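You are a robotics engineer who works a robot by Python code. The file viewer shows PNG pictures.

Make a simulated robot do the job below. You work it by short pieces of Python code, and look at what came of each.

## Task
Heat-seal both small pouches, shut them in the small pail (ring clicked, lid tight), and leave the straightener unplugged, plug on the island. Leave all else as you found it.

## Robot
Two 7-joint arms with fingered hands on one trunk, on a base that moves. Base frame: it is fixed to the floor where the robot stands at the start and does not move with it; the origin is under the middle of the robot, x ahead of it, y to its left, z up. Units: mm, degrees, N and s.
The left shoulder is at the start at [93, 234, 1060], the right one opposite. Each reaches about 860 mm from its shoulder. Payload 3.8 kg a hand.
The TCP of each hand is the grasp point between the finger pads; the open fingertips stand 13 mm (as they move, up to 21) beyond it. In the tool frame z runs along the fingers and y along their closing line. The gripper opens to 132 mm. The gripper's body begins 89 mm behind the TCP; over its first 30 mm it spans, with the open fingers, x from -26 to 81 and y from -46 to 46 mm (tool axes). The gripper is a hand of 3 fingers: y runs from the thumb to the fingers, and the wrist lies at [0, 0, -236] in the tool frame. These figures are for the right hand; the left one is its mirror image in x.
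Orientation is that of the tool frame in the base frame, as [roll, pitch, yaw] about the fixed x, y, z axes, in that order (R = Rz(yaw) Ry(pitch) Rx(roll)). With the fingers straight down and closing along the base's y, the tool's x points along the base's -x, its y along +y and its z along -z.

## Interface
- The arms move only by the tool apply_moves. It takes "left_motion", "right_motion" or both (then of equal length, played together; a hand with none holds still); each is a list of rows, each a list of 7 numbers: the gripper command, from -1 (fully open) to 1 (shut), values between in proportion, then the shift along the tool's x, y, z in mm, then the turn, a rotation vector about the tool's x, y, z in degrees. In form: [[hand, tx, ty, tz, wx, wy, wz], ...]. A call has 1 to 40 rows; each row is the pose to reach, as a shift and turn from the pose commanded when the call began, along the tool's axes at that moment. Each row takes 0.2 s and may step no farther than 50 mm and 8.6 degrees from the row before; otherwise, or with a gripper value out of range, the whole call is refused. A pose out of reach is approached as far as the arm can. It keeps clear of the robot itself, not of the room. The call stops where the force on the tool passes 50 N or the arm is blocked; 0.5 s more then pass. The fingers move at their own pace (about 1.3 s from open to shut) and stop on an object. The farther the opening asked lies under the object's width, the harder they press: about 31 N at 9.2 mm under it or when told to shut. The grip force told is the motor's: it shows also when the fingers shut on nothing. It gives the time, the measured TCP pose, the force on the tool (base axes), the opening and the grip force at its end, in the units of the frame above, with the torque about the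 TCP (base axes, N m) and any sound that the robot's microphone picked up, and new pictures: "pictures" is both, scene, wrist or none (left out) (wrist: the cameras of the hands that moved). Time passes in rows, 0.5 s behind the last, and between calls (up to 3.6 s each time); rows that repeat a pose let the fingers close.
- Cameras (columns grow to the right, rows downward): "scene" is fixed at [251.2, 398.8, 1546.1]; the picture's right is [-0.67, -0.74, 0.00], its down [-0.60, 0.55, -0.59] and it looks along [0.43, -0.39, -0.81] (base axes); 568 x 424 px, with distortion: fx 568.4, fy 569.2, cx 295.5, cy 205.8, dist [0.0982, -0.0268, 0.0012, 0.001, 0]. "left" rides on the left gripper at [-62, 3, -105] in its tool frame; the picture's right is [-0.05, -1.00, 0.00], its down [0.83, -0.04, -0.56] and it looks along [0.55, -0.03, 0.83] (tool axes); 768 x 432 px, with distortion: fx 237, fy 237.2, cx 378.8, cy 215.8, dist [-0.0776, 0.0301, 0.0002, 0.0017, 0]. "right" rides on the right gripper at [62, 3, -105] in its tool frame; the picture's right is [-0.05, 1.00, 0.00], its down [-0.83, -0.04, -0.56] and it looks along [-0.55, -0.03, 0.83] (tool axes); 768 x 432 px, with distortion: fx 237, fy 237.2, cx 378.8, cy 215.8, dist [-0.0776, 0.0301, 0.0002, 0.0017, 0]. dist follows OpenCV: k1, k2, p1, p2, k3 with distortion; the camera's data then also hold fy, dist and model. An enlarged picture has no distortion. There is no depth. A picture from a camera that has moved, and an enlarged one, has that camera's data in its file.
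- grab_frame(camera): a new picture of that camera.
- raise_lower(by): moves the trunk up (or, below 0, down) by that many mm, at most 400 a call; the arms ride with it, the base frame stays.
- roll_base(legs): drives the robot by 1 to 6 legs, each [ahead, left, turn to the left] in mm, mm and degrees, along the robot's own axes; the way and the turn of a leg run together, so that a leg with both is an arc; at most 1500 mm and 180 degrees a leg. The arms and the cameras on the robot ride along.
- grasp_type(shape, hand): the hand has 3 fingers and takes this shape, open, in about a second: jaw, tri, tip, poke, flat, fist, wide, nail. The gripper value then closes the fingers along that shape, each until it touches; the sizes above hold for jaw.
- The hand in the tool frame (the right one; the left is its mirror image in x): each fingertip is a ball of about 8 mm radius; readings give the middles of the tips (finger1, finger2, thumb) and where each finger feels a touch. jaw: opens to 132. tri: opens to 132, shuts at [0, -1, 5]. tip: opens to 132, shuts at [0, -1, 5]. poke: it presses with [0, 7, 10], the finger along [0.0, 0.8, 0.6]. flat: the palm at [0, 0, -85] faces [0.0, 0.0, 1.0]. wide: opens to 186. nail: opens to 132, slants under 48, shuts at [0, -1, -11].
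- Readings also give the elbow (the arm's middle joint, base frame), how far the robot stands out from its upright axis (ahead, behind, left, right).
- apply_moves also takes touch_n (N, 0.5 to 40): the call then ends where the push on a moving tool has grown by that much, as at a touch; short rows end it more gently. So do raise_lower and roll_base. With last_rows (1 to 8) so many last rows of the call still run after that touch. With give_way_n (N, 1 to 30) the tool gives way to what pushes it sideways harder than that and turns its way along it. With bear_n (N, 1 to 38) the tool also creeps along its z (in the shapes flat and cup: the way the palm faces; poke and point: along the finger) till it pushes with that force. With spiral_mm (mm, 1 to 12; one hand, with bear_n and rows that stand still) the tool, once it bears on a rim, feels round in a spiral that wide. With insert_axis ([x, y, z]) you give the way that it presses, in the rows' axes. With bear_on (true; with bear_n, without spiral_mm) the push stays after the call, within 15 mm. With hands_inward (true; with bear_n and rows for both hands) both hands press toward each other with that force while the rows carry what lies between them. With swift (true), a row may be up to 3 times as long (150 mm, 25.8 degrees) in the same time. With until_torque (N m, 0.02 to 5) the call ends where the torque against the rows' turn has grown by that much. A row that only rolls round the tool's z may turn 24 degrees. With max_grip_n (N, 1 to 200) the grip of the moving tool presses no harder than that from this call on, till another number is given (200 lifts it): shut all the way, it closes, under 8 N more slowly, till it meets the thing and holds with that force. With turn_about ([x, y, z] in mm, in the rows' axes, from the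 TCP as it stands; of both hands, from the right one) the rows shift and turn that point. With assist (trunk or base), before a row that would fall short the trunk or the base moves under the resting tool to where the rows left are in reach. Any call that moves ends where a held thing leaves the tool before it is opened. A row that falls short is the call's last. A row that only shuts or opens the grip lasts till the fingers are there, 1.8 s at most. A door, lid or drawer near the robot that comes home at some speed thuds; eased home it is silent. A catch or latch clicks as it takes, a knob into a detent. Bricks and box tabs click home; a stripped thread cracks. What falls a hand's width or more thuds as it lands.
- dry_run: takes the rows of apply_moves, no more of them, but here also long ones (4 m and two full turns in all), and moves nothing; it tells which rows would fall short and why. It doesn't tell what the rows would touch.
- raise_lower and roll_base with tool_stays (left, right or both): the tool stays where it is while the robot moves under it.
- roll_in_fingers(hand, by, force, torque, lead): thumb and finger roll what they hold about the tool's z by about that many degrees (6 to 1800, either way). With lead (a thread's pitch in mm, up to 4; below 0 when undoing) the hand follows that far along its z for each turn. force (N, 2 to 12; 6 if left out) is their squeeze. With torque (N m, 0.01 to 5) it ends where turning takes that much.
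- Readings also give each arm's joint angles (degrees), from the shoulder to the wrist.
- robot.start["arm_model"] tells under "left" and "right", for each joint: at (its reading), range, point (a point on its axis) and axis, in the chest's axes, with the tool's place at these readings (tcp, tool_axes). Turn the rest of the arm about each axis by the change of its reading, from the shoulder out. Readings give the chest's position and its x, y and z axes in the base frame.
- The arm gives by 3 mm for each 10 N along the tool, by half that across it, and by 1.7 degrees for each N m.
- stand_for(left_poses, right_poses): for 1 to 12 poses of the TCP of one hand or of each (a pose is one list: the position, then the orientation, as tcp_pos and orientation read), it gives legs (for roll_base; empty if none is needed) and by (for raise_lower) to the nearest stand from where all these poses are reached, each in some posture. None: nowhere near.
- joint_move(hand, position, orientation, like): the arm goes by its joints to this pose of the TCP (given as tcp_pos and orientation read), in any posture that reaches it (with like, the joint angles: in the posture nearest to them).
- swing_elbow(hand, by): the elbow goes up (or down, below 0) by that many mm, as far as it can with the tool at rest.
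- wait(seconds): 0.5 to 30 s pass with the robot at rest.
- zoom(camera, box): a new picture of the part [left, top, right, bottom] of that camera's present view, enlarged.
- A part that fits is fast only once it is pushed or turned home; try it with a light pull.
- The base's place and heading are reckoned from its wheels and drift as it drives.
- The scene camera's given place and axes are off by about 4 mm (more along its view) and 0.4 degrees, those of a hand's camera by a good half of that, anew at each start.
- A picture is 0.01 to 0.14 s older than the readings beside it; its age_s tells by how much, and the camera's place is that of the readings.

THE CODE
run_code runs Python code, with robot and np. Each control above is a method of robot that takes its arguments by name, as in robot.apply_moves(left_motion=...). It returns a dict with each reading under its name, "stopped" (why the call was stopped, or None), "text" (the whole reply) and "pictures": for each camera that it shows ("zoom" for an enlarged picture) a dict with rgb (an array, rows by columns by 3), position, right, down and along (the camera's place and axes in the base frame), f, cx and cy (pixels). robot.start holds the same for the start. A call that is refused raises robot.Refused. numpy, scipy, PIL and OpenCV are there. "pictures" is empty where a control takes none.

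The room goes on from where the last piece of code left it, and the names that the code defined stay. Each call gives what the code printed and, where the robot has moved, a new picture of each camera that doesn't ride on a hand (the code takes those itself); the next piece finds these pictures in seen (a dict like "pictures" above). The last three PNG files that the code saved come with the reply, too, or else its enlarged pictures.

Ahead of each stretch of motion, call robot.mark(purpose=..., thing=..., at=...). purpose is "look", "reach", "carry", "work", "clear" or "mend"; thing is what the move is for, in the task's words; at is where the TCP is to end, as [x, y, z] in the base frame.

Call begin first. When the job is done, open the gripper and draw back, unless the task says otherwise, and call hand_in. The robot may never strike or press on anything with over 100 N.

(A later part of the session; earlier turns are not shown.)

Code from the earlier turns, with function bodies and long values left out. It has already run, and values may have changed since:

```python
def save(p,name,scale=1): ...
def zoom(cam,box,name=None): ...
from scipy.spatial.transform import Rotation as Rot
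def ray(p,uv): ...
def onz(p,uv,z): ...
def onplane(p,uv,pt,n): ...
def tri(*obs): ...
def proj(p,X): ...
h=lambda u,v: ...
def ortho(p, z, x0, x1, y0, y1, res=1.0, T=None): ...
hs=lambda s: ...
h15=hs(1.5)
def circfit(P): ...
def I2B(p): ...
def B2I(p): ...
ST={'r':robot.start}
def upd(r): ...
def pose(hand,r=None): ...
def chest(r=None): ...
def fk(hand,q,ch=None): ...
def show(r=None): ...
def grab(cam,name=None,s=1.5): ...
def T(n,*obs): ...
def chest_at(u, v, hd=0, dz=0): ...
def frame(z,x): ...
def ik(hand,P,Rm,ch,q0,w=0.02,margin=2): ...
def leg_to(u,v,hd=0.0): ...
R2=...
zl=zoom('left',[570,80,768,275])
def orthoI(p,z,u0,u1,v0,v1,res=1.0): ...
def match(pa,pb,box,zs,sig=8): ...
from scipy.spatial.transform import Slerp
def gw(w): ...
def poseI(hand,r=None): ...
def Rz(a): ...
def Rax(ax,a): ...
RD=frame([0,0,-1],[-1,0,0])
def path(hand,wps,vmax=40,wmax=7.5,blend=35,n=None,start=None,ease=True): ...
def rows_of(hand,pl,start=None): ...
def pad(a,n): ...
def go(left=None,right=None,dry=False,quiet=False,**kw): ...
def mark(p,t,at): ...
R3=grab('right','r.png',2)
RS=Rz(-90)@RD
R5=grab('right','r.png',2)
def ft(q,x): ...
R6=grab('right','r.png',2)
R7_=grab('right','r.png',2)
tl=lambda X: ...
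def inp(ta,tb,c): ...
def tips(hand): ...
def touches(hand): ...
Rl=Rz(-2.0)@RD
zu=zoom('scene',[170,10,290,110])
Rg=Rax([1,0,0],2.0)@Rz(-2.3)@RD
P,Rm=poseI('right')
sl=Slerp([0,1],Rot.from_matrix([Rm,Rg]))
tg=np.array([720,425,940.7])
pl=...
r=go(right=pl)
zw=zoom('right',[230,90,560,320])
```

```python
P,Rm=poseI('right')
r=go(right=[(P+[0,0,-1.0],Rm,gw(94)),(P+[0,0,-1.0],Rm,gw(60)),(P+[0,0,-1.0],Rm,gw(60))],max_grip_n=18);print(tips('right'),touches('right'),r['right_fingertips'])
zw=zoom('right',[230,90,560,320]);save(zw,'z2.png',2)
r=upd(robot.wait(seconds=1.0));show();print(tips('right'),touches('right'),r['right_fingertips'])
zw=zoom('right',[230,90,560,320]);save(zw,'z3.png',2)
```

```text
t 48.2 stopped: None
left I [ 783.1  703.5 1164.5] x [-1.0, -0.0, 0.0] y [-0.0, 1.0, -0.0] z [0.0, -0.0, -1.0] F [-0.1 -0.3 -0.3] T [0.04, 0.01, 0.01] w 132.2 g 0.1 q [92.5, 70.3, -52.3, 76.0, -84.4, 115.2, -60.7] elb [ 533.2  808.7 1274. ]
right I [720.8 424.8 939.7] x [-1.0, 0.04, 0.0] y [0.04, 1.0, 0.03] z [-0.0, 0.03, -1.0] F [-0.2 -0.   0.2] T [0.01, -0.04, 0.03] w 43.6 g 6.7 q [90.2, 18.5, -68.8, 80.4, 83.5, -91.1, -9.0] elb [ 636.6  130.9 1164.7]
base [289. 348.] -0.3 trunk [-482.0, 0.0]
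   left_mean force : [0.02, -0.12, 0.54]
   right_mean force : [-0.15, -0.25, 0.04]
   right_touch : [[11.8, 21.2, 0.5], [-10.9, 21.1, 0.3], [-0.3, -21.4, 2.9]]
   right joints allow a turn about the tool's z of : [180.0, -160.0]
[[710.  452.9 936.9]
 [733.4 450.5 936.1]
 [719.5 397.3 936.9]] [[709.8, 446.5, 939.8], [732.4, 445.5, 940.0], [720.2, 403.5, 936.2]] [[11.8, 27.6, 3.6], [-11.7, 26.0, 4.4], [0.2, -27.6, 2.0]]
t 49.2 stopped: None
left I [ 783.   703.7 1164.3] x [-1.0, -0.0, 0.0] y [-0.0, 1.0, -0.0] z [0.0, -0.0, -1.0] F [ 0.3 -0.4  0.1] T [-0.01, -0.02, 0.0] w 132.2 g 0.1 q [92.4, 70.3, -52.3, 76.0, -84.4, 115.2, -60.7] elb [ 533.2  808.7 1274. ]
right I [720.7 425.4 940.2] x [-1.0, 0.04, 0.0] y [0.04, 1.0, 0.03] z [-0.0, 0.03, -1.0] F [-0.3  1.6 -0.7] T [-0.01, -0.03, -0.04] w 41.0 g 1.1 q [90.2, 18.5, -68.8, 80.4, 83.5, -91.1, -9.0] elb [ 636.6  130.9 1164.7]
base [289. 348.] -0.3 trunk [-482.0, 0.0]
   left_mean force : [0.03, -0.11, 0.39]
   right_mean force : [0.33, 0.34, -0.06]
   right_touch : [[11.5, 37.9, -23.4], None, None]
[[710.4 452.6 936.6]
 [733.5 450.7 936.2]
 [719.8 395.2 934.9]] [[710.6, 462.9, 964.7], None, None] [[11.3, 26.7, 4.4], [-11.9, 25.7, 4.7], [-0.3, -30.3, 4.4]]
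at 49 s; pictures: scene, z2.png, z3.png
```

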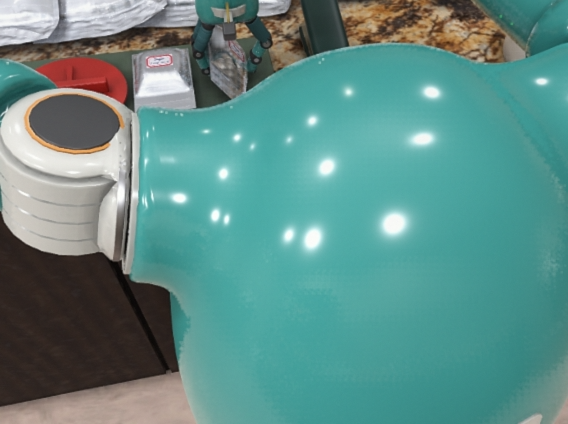

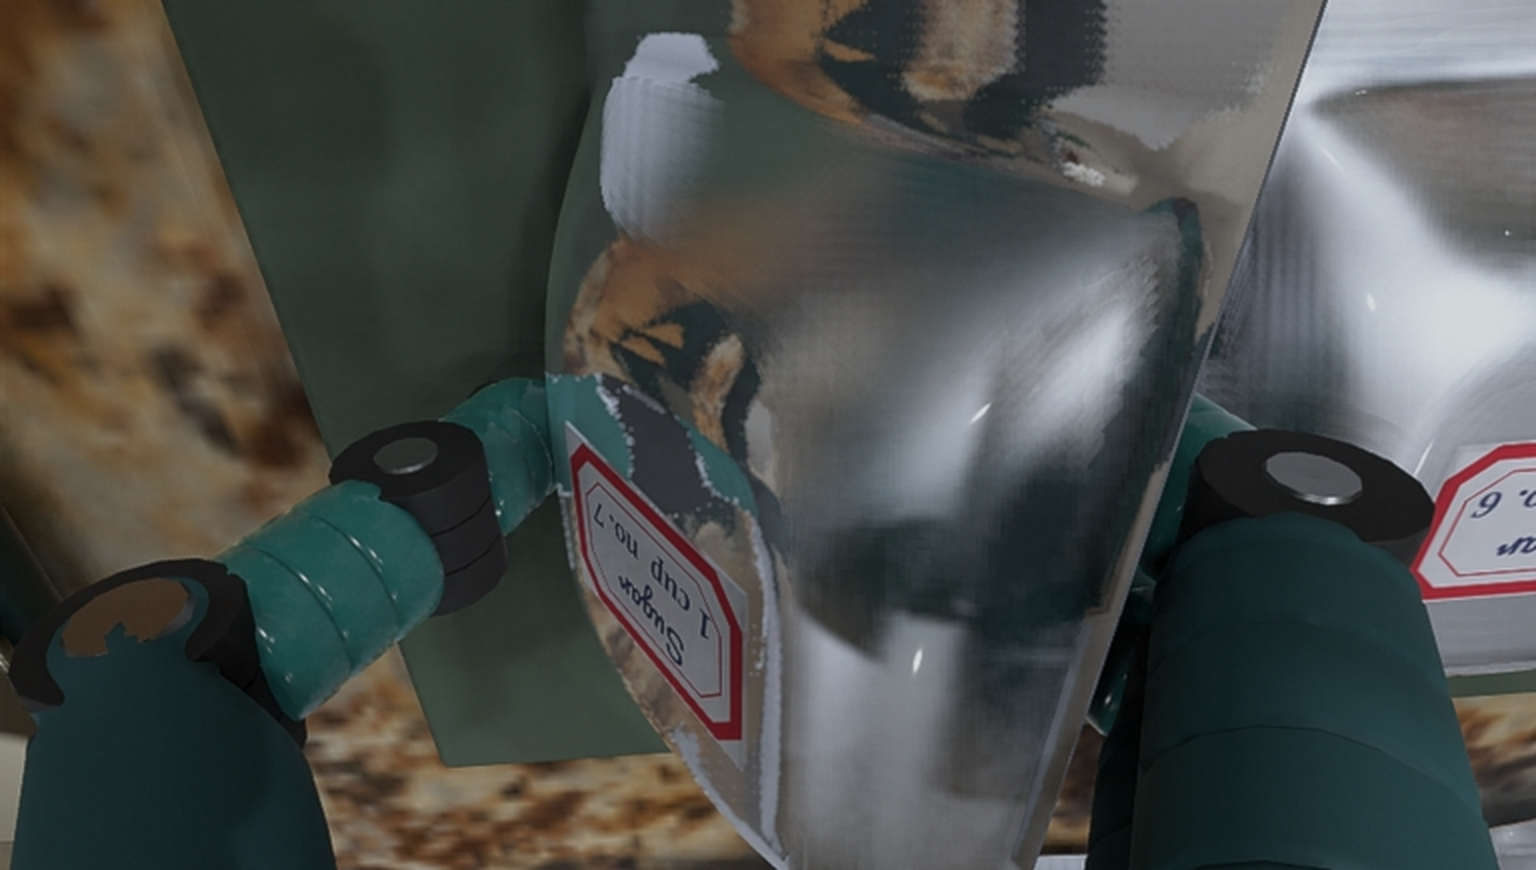

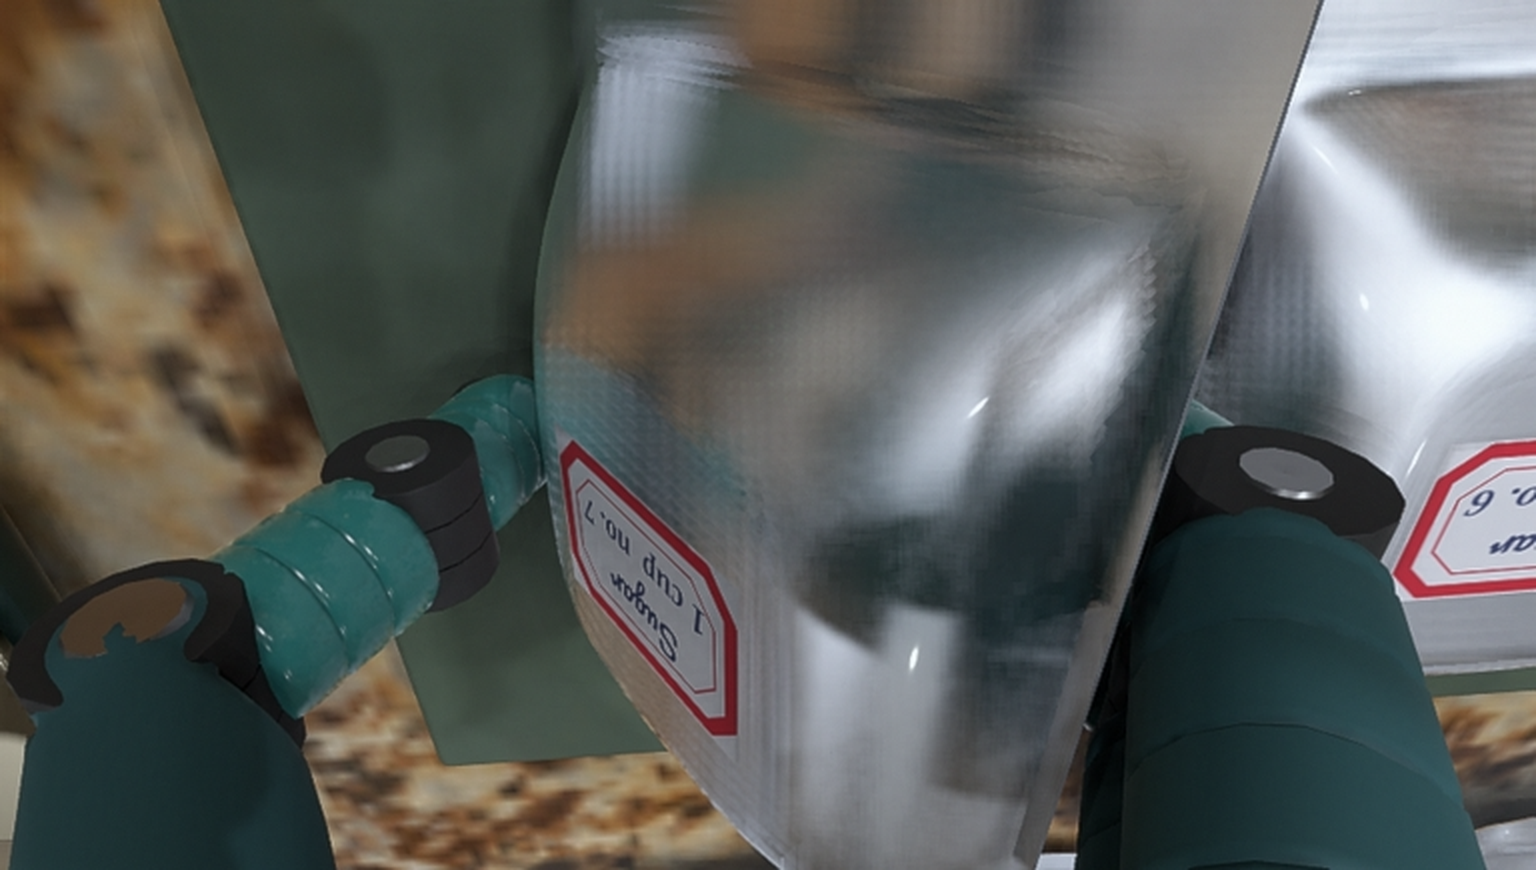

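```python
T('plate nearL R7+zl',(R7_,h(288,358)),(zl,h(611,482)))
T('plate nearL R6+zl',(R6,h(384,292)),(zl,h(611,482)))
T('plate nearL R3+zl',(R3,h(433,250)),(zl,h(611,482)))
T('plate nearL R only',(R3,h(433,250)),(R7_,h(288,358)),(R6,h(384,292)),(R5,h(470,260)))
print(match(zl,R7_,(700,770,312,350),[906,908,910,912,914],sig=6))
print(match(zl,R6,(700,770,312,350),[906,908,910,912,914],sig=6))
print(match(zl,R3,(700,790,312,350),[906,908,910,912,914],sig=6))
print(match(R3,R7_,(660,770,312,350),[906,908,910,912,914],sig=6))
zu=zoom('scene',[170,10,290,110]);save(zu,'z1.png',2)
zv=zoom('left',[490,100,660,230]);save(zv,'z2.png',2)
zx=zoom('right',[40,130,260,320]);save(zx,'z3.png',2)
```

```text
plate nearL R7+zl [697.2 294.8 928.7] [1.8 1.8]
plate nearL R6+zl [696.9 295.6 929.7] [1.7 1.7]
plate nearL R3+zl [697.1 296.  930.8] [1.2 1.2]
plate nearL R only [697.2 293.7 925.4] [0.2 0.6 0.3 0.4]
[(906, 0.33, np.float64(2.5), np.float64(5.0)), (908, 0.32, np.float64(1.0), np.float64(5.0)), (910, 0.31, np.float64(-0.5), np.float64(4.5)), (912, 0.33, np.float64(-2.0), np.float64(4.0)), (914, 0.33, np.float64(-4.0), np.float64(3.0))]
[(906, 0.53, np.float64(1.5), np.float64(5.0)), (908, 0.61, np.float64(0.0), np.float64(5.0)), (910, 0.63, np.float64(-1.5), np.float64(4.0)), (912, 0.64, np.float64(-3.0), np.float64(3.0)), (914, 0.64, np.float64(-4.5), np.float64(1.5))]
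[(906, 0.55, np.float64(1.0), np.float64(5.0)), (908, 0.72, np.float64(-0.5), np.float64(5.0)), (910, 0.77, np.float64(-1.5), np.float64(4.5)), (912, 0.78, np.float64(-2.5), np.float64(3.0)), (914, 0.81, np.float64(-4.0), np.float64(2.0))]
[(906, 0.45, np.float64(1.0), np.float64(-0.5)), (908, 0.46, np.float64(1.0), np.float64(0.0)), (910, 0.47, np.float64(0.5), np.float64(0.5)), (912, 0.47, np.float64(0.0), np.float64(1.0)), (914, 0.46, np.float64(0.0), np.float64(1.5))]
at 49 s; pictures: z1.png, z2.png, z3.png
```

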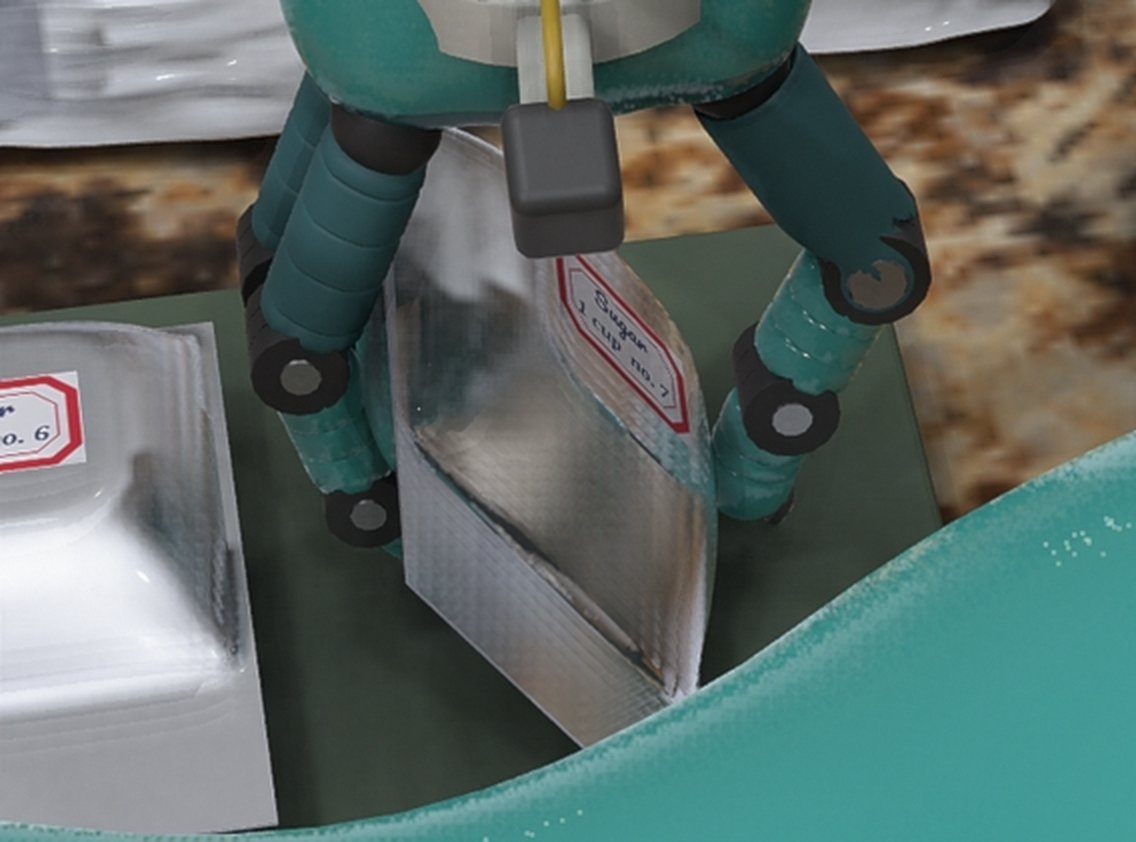

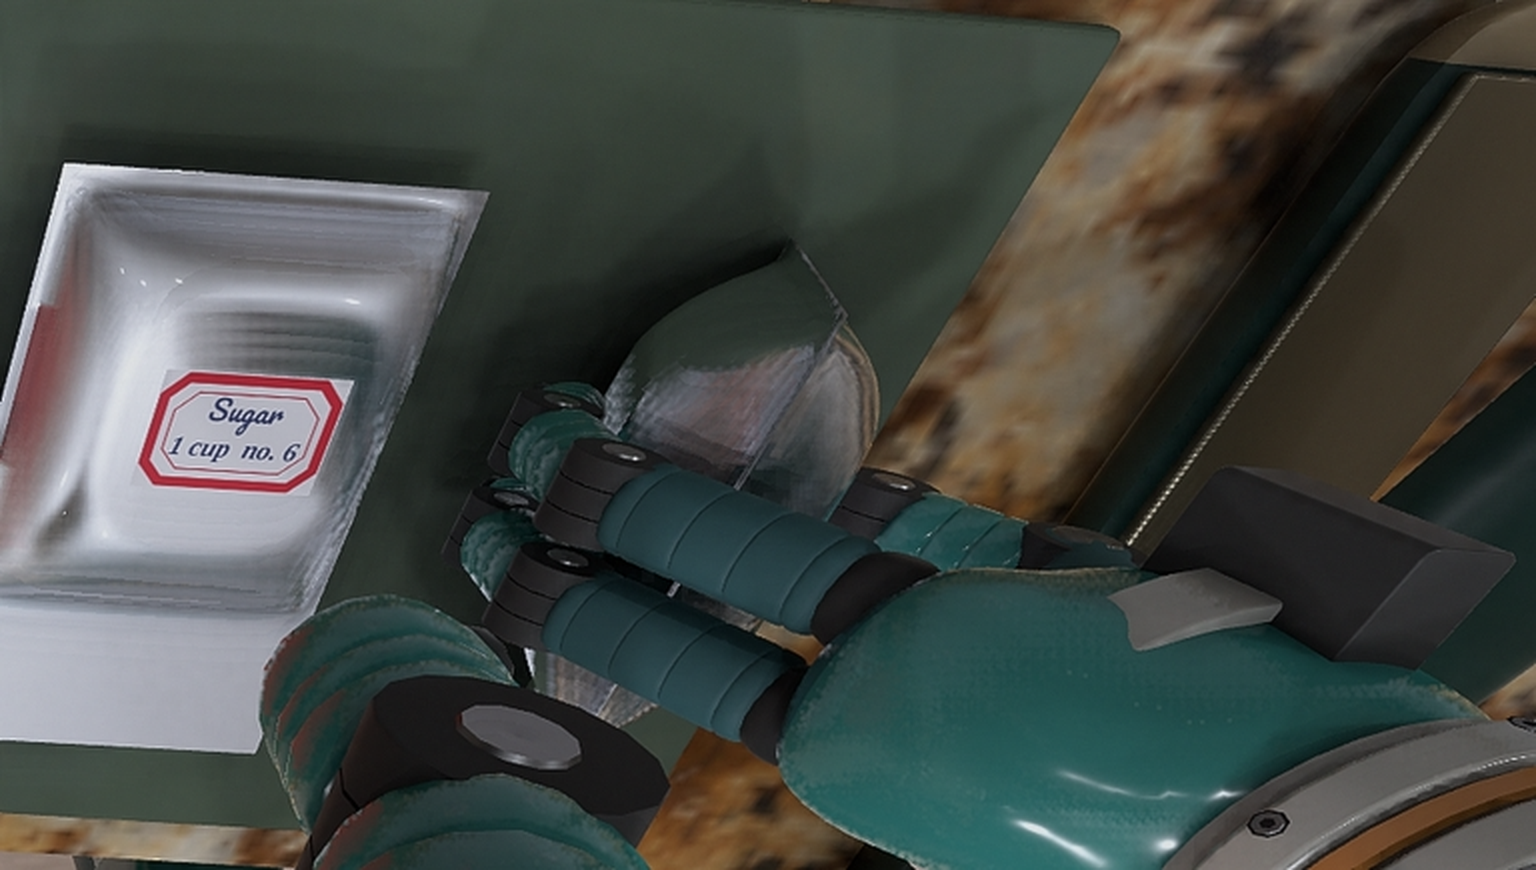

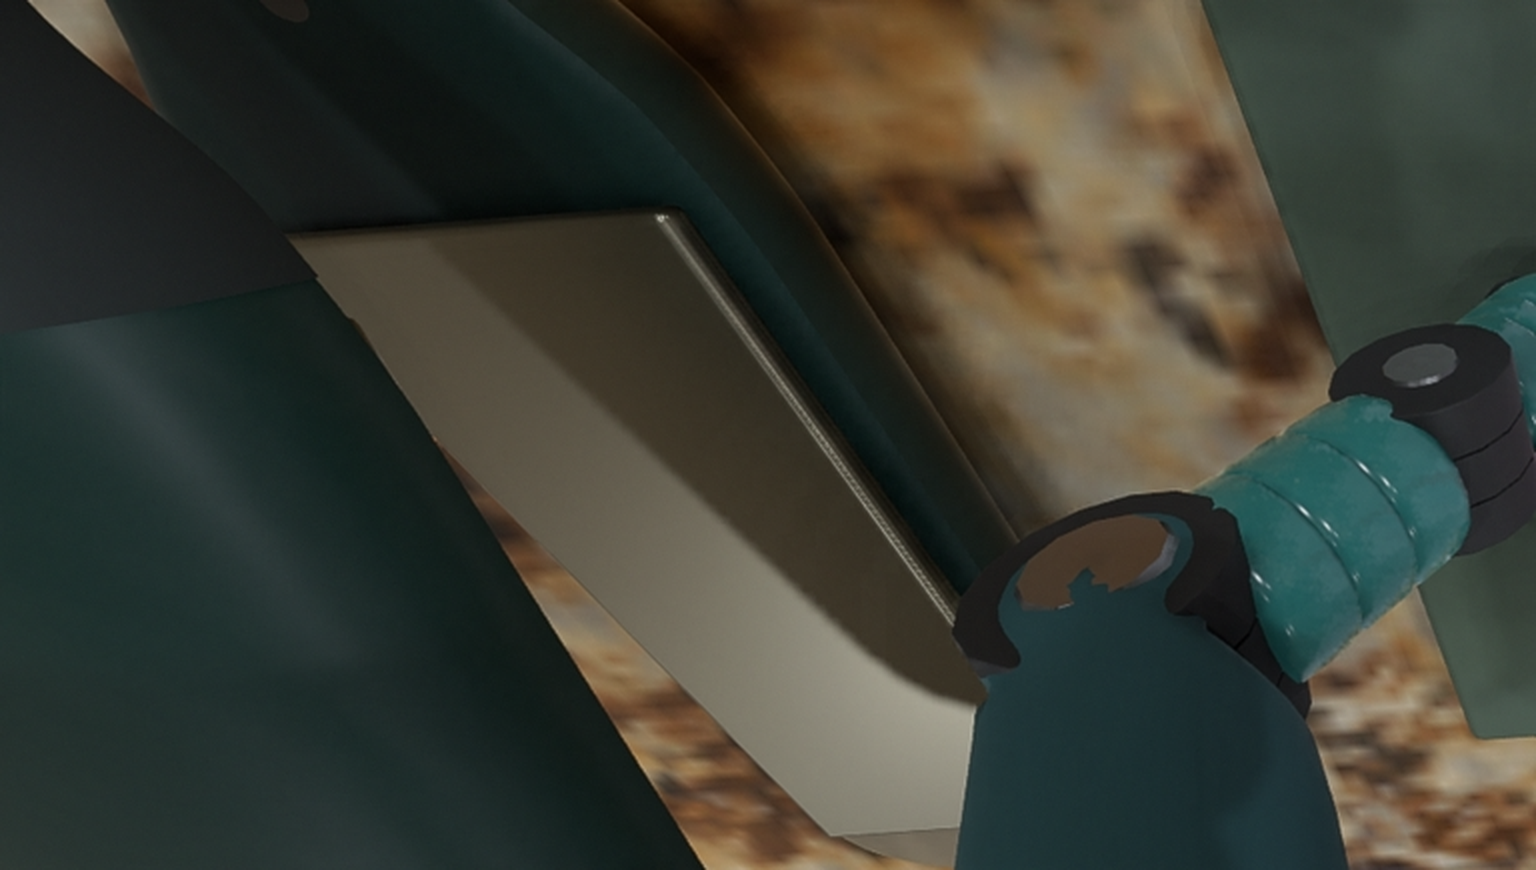

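```python
mark('mend','small pouch no. 7',(722,411,962))
Rl=Rz(-2.3)@RD
P,Rm=poseI('right')
sl=Slerp([0,1],Rot.from_matrix([Rm,Rl]))
pl=[(np.array([721,419,940.5]),sl([.3]).as_matrix()[0],gw(60)),(np.array([721,414,942.]),sl([.6]).as_matrix()[0],gw(64)),(np.array([721.5,413,948.]),Rl,gw(64)),(np.array([722,412,955.]),Rl,gw(64)),(np.array([722,411,960.]),Rl,gw(64)),(np.array([722,411,962.]),Rl,gw(64))]
r=go(right=pl,max_grip_n=20);print(tips('right'),touches('right'))
zu=zoom('scene',[170,0,290,110]);save(zu,'z1.png',2)
R10=grab('right','r.png',1.5)
```

```text
t 50.9 stopped: None
left I [ 783.1  703.8 1164.3] x [-1.0, -0.0, 0.0] y [-0.0, 1.0, -0.0] z [0.0, -0.0, -1.0] F [-0.7 -0.1 -0.6] T [0.03, -0.03, 0.03] w 132.2 g 0.1 q [92.5, 70.3, -52.3, 76.0, -84.4, 115.2, -60.7] elb [ 534.2  808.2 1272.2]
right I [722.7 411.9 960.8] x [-1.0, 0.04, -0.0] y [0.04, 1.0, -0.0] z [0.0, -0.0, -1.0] F [-0.4  0.6  0.2] T [0.01, -0.0, -0.01] w 64.0 g 0.1 q [91.8, 20.4, -67.7, 82.1, 85.0, -94.2, -8.4] elb [ 636.9  124.3 1178. ]
base [289. 348.] -0.3 trunk [-482.0, 0.0]
   right_touch : [[12.1, 34.6, 2.1], None, None]
   right joints allow a turn about the tool's z of : [180.0, -160.0]
[[713.3 452.5 956.2]
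 [736.6 452.5 954.9]
 [720.7 370.5 956.9]] [[712.1, 447.0, 958.7], None, None]
at 51 s; pictures: scene, z1.png, r.png
```

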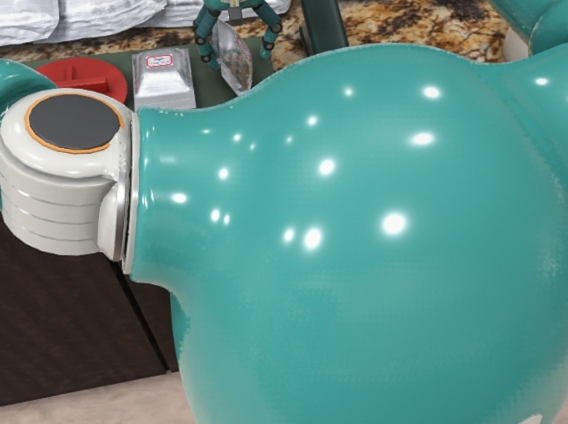

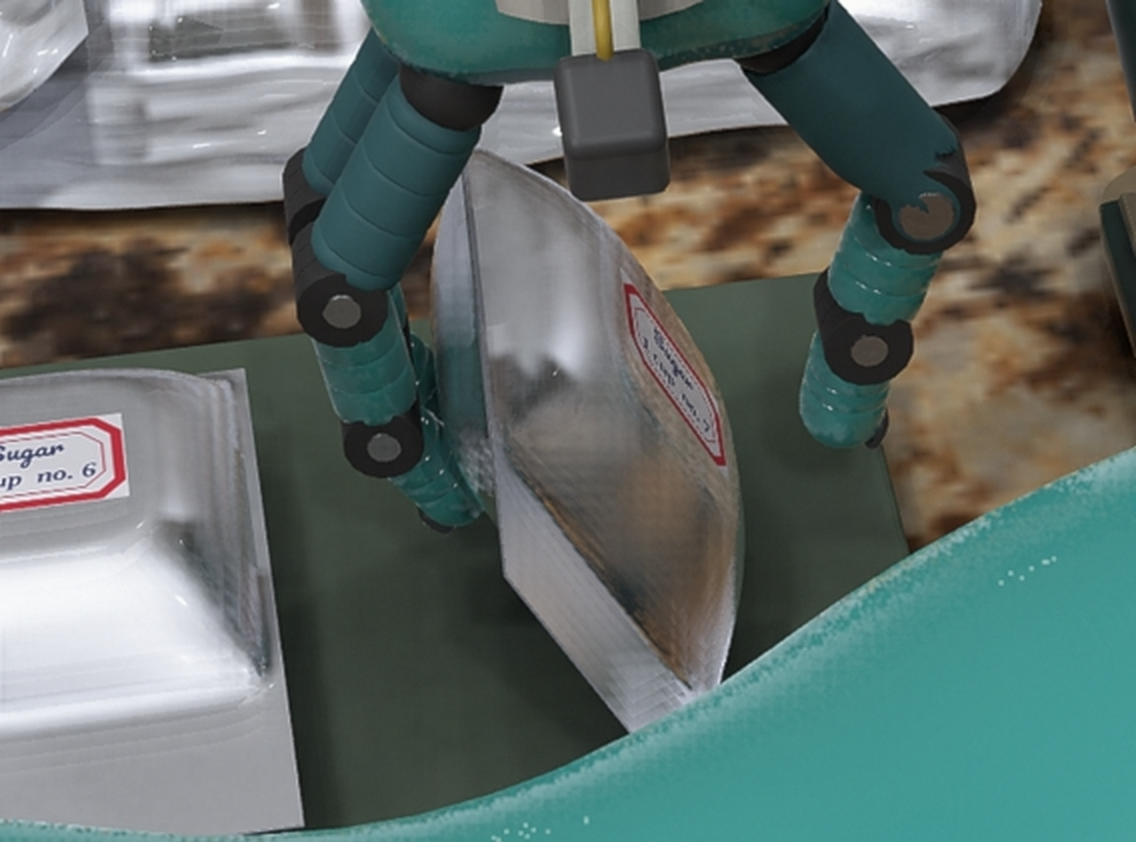

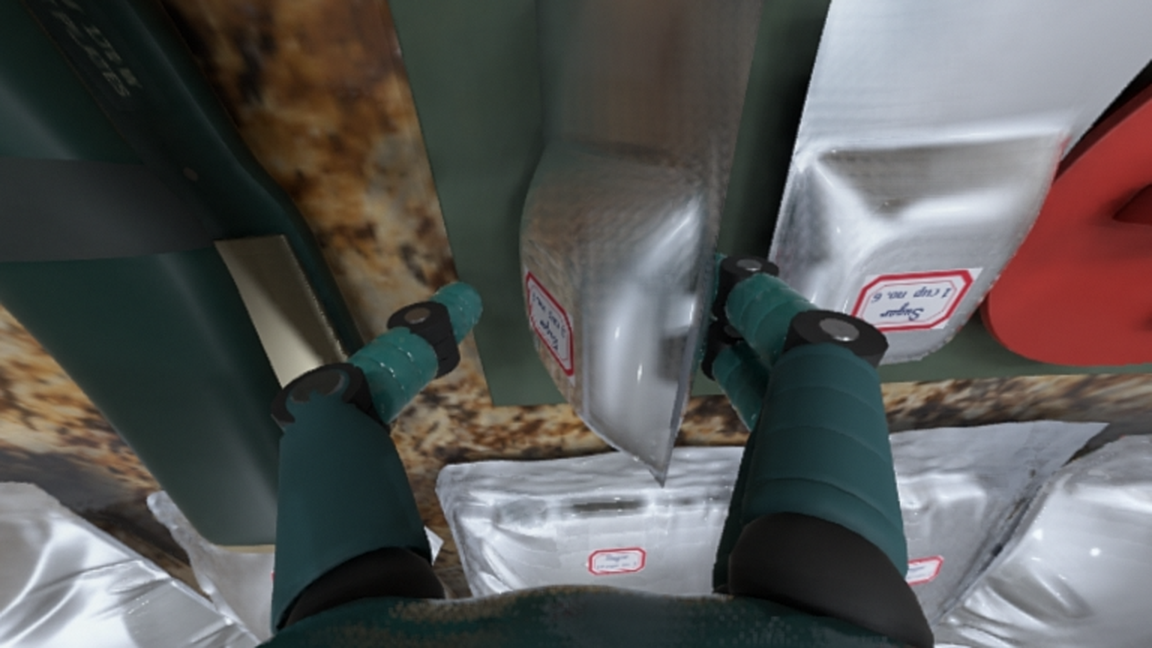

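```python
P,Rm=poseI('right')
r=go(right=[(P+[0,1,0.5],Rm,gw(50)),(P+[0,1,1],Rm,gw(25)),(P+[0,1,1],Rm,gw(25)),(P+[0,1,1],Rm,gw(25))],max_grip_n=20);print(tips('right'),touches('right'))
zu=zoom('scene',[170,0,290,110]);save(zu,'z1.png',2)
R10=grab('right','r.png',1.5)
```

```text
t 52.6 stopped: None
left I [ 783.1  703.6 1164.4] x [-1.0, -0.0, 0.0] y [-0.0, 1.0, -0.0] z [0.0, -0.0, -1.0] F [ 0.4  0.7 -0.7] T [-0.03, -0.05, -0.04] w 132.2 g 0.1 q [92.5, 70.3, -52.3, 76.0, -84.4, 115.2, -60.7] elb [ 534.2  808.2 1272.2]
right I [721.6 412.5 963. ] x [-1.0, 0.04, -0.0] y [0.04, 1.0, 0.0] z [0.0, 0.0, -1.0] F [-0.5  0.1  0.5] T [-0.03, -0.03, 0.04] w 34.4 g 19.5 q [91.9, 20.4, -67.6, 82.0, 85.0, -94.2, -8.4] elb [ 636.9  124.3 1178. ]
base [289. 348.] -0.3 trunk [-482.0, 0.0]
   left_mean force : [0.0, 0.28, -0.24]
   right_mean force : [-0.15, 0.04, 0.03]
   right_touch : [[12.1, 20.3, 3.0], [-11.3, 20.6, 3.5], [-0.6, -13.5, 4.1]]
   right joints allow a turn about the tool's z of : [180.0, -160.0]
[[710.7 440.2 958.3]
 [735.2 438.5 958.6]
 [721.  392.8 961.1]] [[710.4, 433.3, 960.0], [733.8, 432.6, 959.6], [721.7, 399.0, 958.9]]
at 53 s; pictures: scene, z1.png, r.png
```

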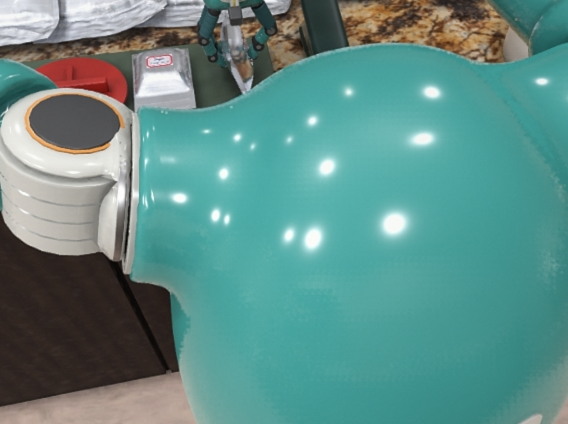

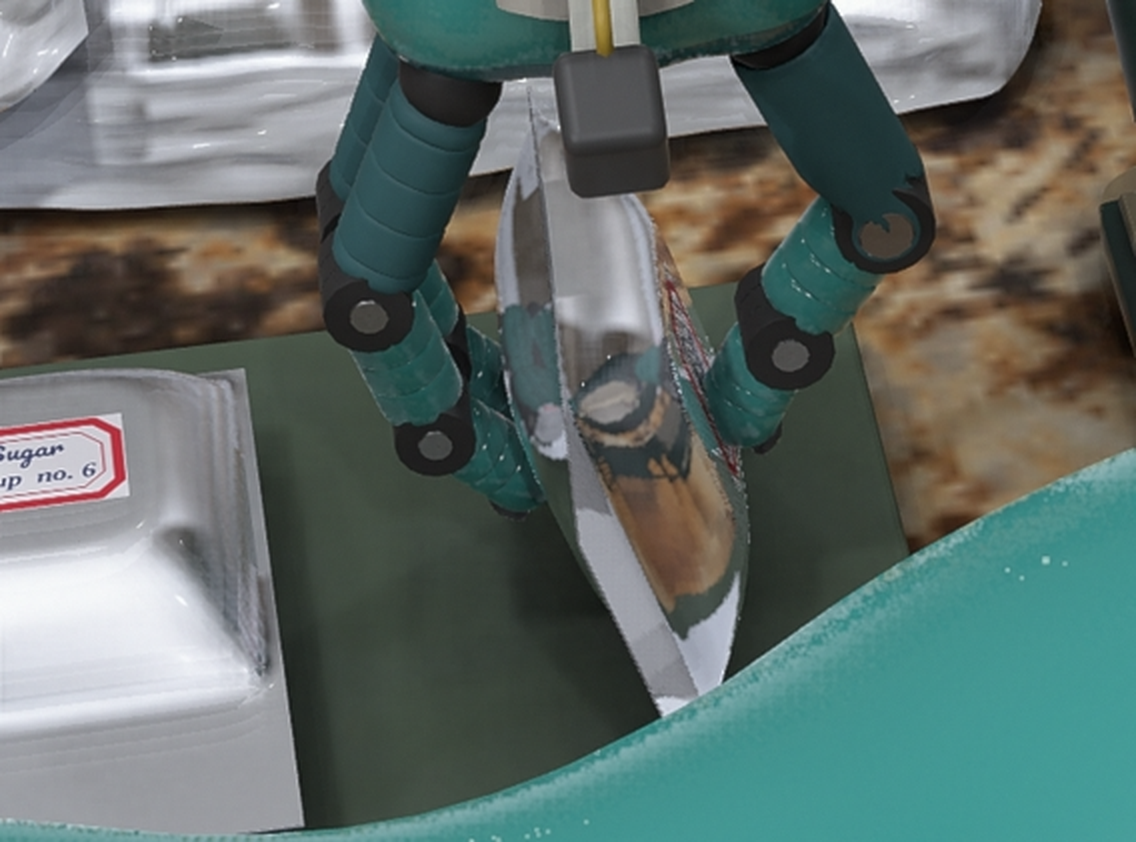

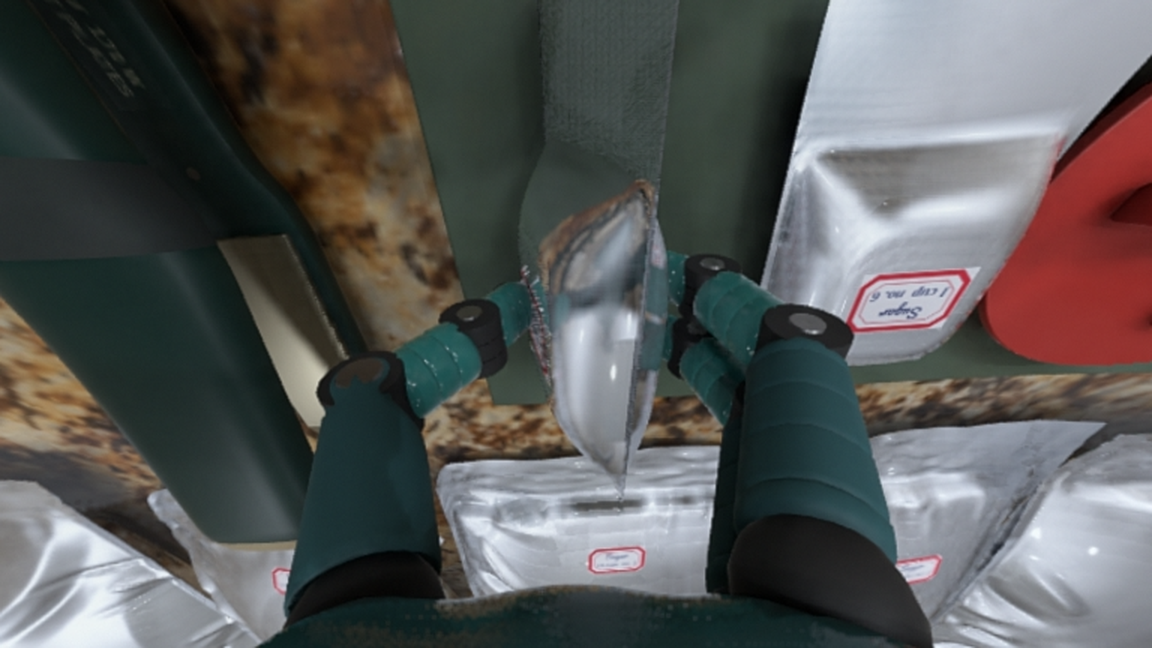

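```python
print('bag edge',[B2I(onz(R2,h(*q),920)) for q in [(540,365),(660,347),(800,355),(478,293),(380,281)]])
mark('carry','small pouch no. 7',(734,140,956))
P,Rm=poseI('right')
pl=path('right',[(P+[0,0,25],None,None)],vmax=8)
r=go(right=pl+[pl[-1]]*2);print(tips('right'),touches('right'))
R11=grab('right','r.png',1.5)
zv=zoom('left',[490,100,660,230]);save(zv,'z2.png',2)
```

```text
bag edge [array([891.7,  62.7, 920. ]), array([884.5, 139.2, 920. ]), array([894.2, 222.3, 920. ]), array([845. ,  39.9, 920. ]), array([834.1, -15. , 920. ])]
t 54.1 stopped: None
left I [ 783.2  703.7 1164.3] x [-1.0, -0.0, 0.0] y [-0.0, 1.0, -0.0] z [0.0, -0.0, -1.0] F [ 0.2 -0.8 -0.6] T [-0.02, -0.01, 0.03] w 132.2 g 0.0 q [92.5, 70.3, -52.3, 76.0, -84.4, 115.2, -60.7] elb [ 535.4  808.1 1271. ]
right I [722.9 413.5 987.2] x [-1.0, 0.04, -0.0] y [0.04, 1.0, 0.0] z [0.0, 0.0, -1.0] F [-0.2 -0.7 -2.1] T [-0.02, 0.01, -0.01] w 33.6 g 20.3 q [94.0, 20.7, -65.8, 81.7, 86.8, -96.4, -8.3] elb [ 638.1  129.5 1193.2]
base [289. 348.] -0.3 trunk [-482.0, 0.0]
   left_mean force : [0.06, 0.33, 0.1]
   right_mean force : [-0.07, 0.11, -1.59]
   right_touch : [[11.4, 20.5, 3.3], [-11.2, 20.0, 2.6], [-1.4, -14.6, 3.7]]
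   right joints allow a turn about the tool's z of : [180.0, -160.0]
[[712.2 439.8 983.2]
 [735.2 438.  982.3]
 [722.3 393.8 985.3]] [[712.4, 434.5, 983.9], [735.0, 433.0, 984.7], [723.7, 398.9, 983.5]]
at 54 s; pictures: scene, r.png, z2.png
```

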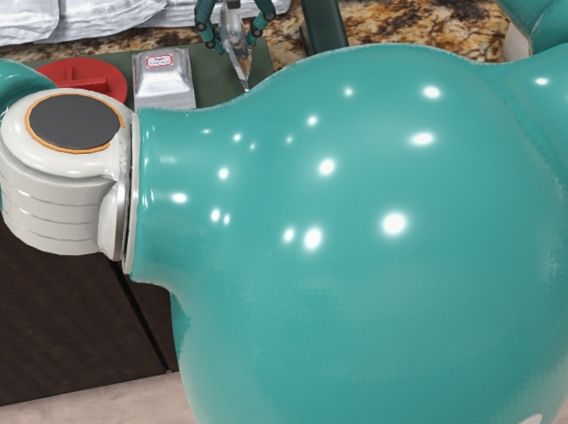

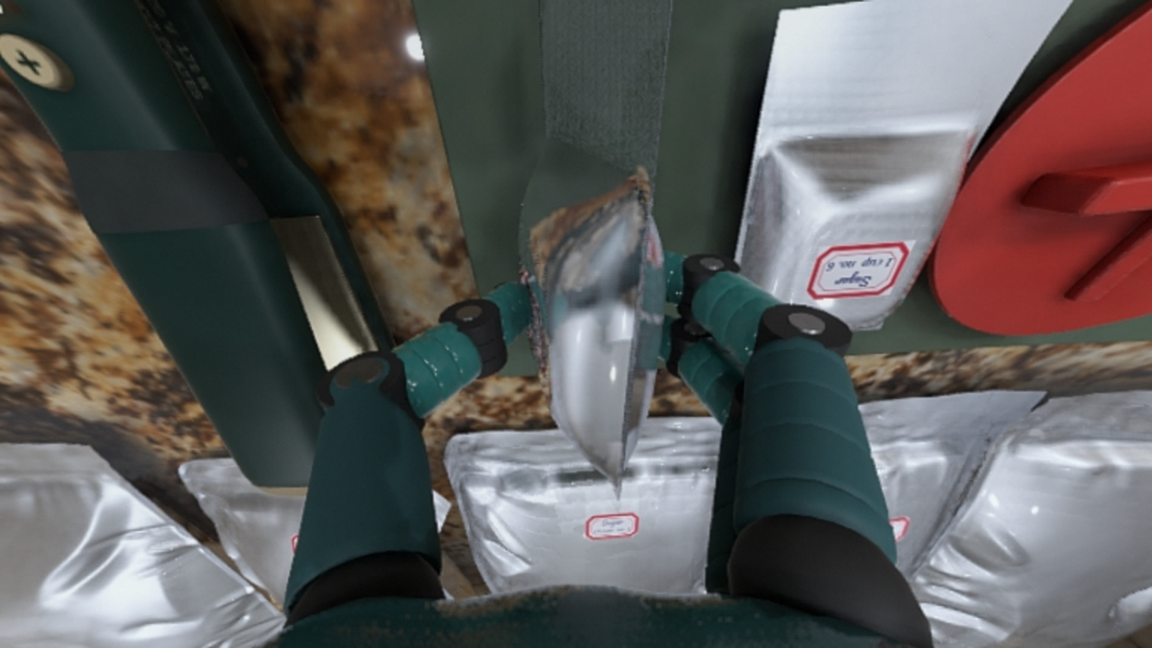

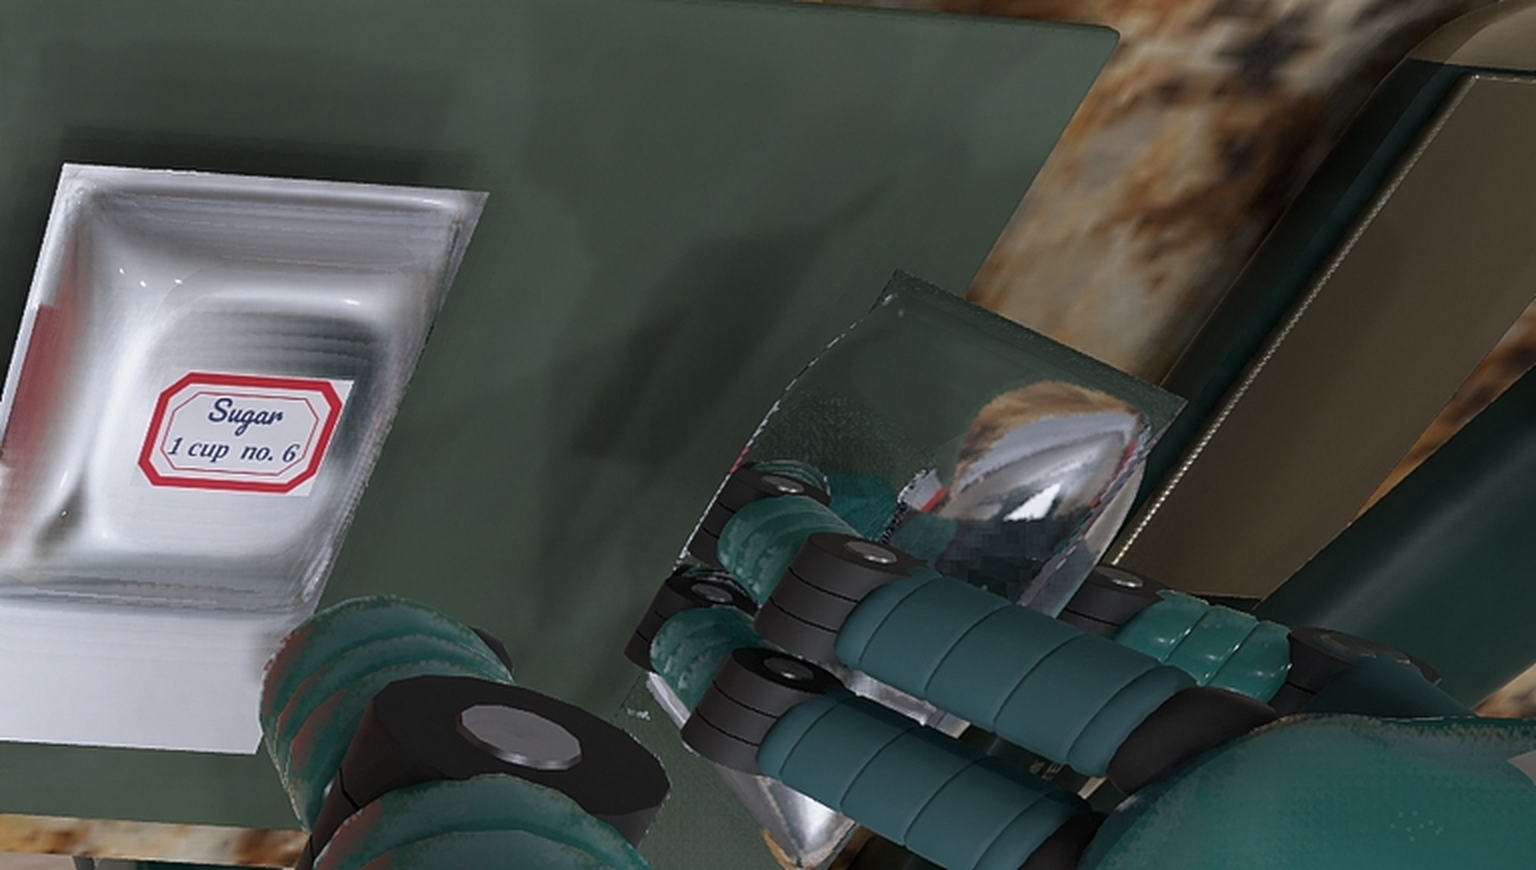

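```python
P,Rm=poseI('right')
a=T('back top',(R11,h15(619,497)),(zv,h(1187,401)));print(Rm.T@(a-P))
pl=path('right',[(P+[0,-6,88],Rz(-8)@RD,None),((734,125,1075),Rz(-84)@RD,None),((734,126,1010),RS,None),((734,134,968),RS,None)],vmax=32,wmax=7,blend=45)
r=go(right=pl,quiet=True);print(r['stopped'],poseI('right')[0],r['right_width'],r['right_finger_force'])
if not r['stopped']:
    P,Rm=poseI('right')
    r=go(right=path('right',[((734,134,950),RS,None)],vmax=3.5,ease=False),touch_n=2.5);print(tips('right'),touches('right'))
R12=grab('right','r.png',1.5)
zo=zoom('left',[610,80,768,230]);save(zo,'z1.png',2)
```

```text
back top [ 773.6  423.3 1029.7] [1.6 1.6]
[-50.4  12.  -42.3]
None [734.3 133.8 967.8] 33.4 20.0
t 60.0 stopped: stopped in row 6 (right hand): the force on the tool changed by as much as was asked; the commanded pose now lies on the row's line, as far along as the tool got
left I [ 783.3  703.4 1164.2] x [-1.0, -0.0, 0.0] y [-0.0, 1.0, -0.0] z [0.0, -0.0, -1.0] F [-0.2  0.3  0.4] T [0.03, 0.03, -0.01] w 132.2 g 0.0 q [92.3, 70.2, -52.4, 75.9, -84.5, 115.1, -60.8] elb [ 533.3  809.1 1270.7]
right I [733.7 133.  954.8] x [-0.0, 1.0, 0.0] y [1.0, 0.0, -0.0] z [-0.0, 0.0, -1.0] F [ 0.1 -0.2 -2.6] T [-0.0, 0.04, -0.02] w 33.4 g 20.2 q [79.9, 63.8, -67.5, 105.7, 90.9, -88.3, 58.8] elb [ 553.8 -105.2 1199.3]
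base [289. 348.] -0.3 trunk [-482.0, -1.0]
   right_touch : [[12.2, 20.9, 2.6], [-10.5, 20.2, 3.9], [-1.3, -13.8, 2.8]]
   right joints allow a turn about the tool's z of : [110.0, -230.0]
   stopped in row 6 (right hand) : the force on the tool changed by as much as was asked; the commanded pose now lies on the row's line, as far along as the tool got
[[759.5 144.8 950.7]
 [758.7 121.8 949.7]
 [714.  132.8 953. ]] [[754.6, 145.2, 952.1], [753.9, 122.5, 950.8], [719.9, 131.7, 952.0]]
at 60 s; pictures: scene, r.png, z1.png
```

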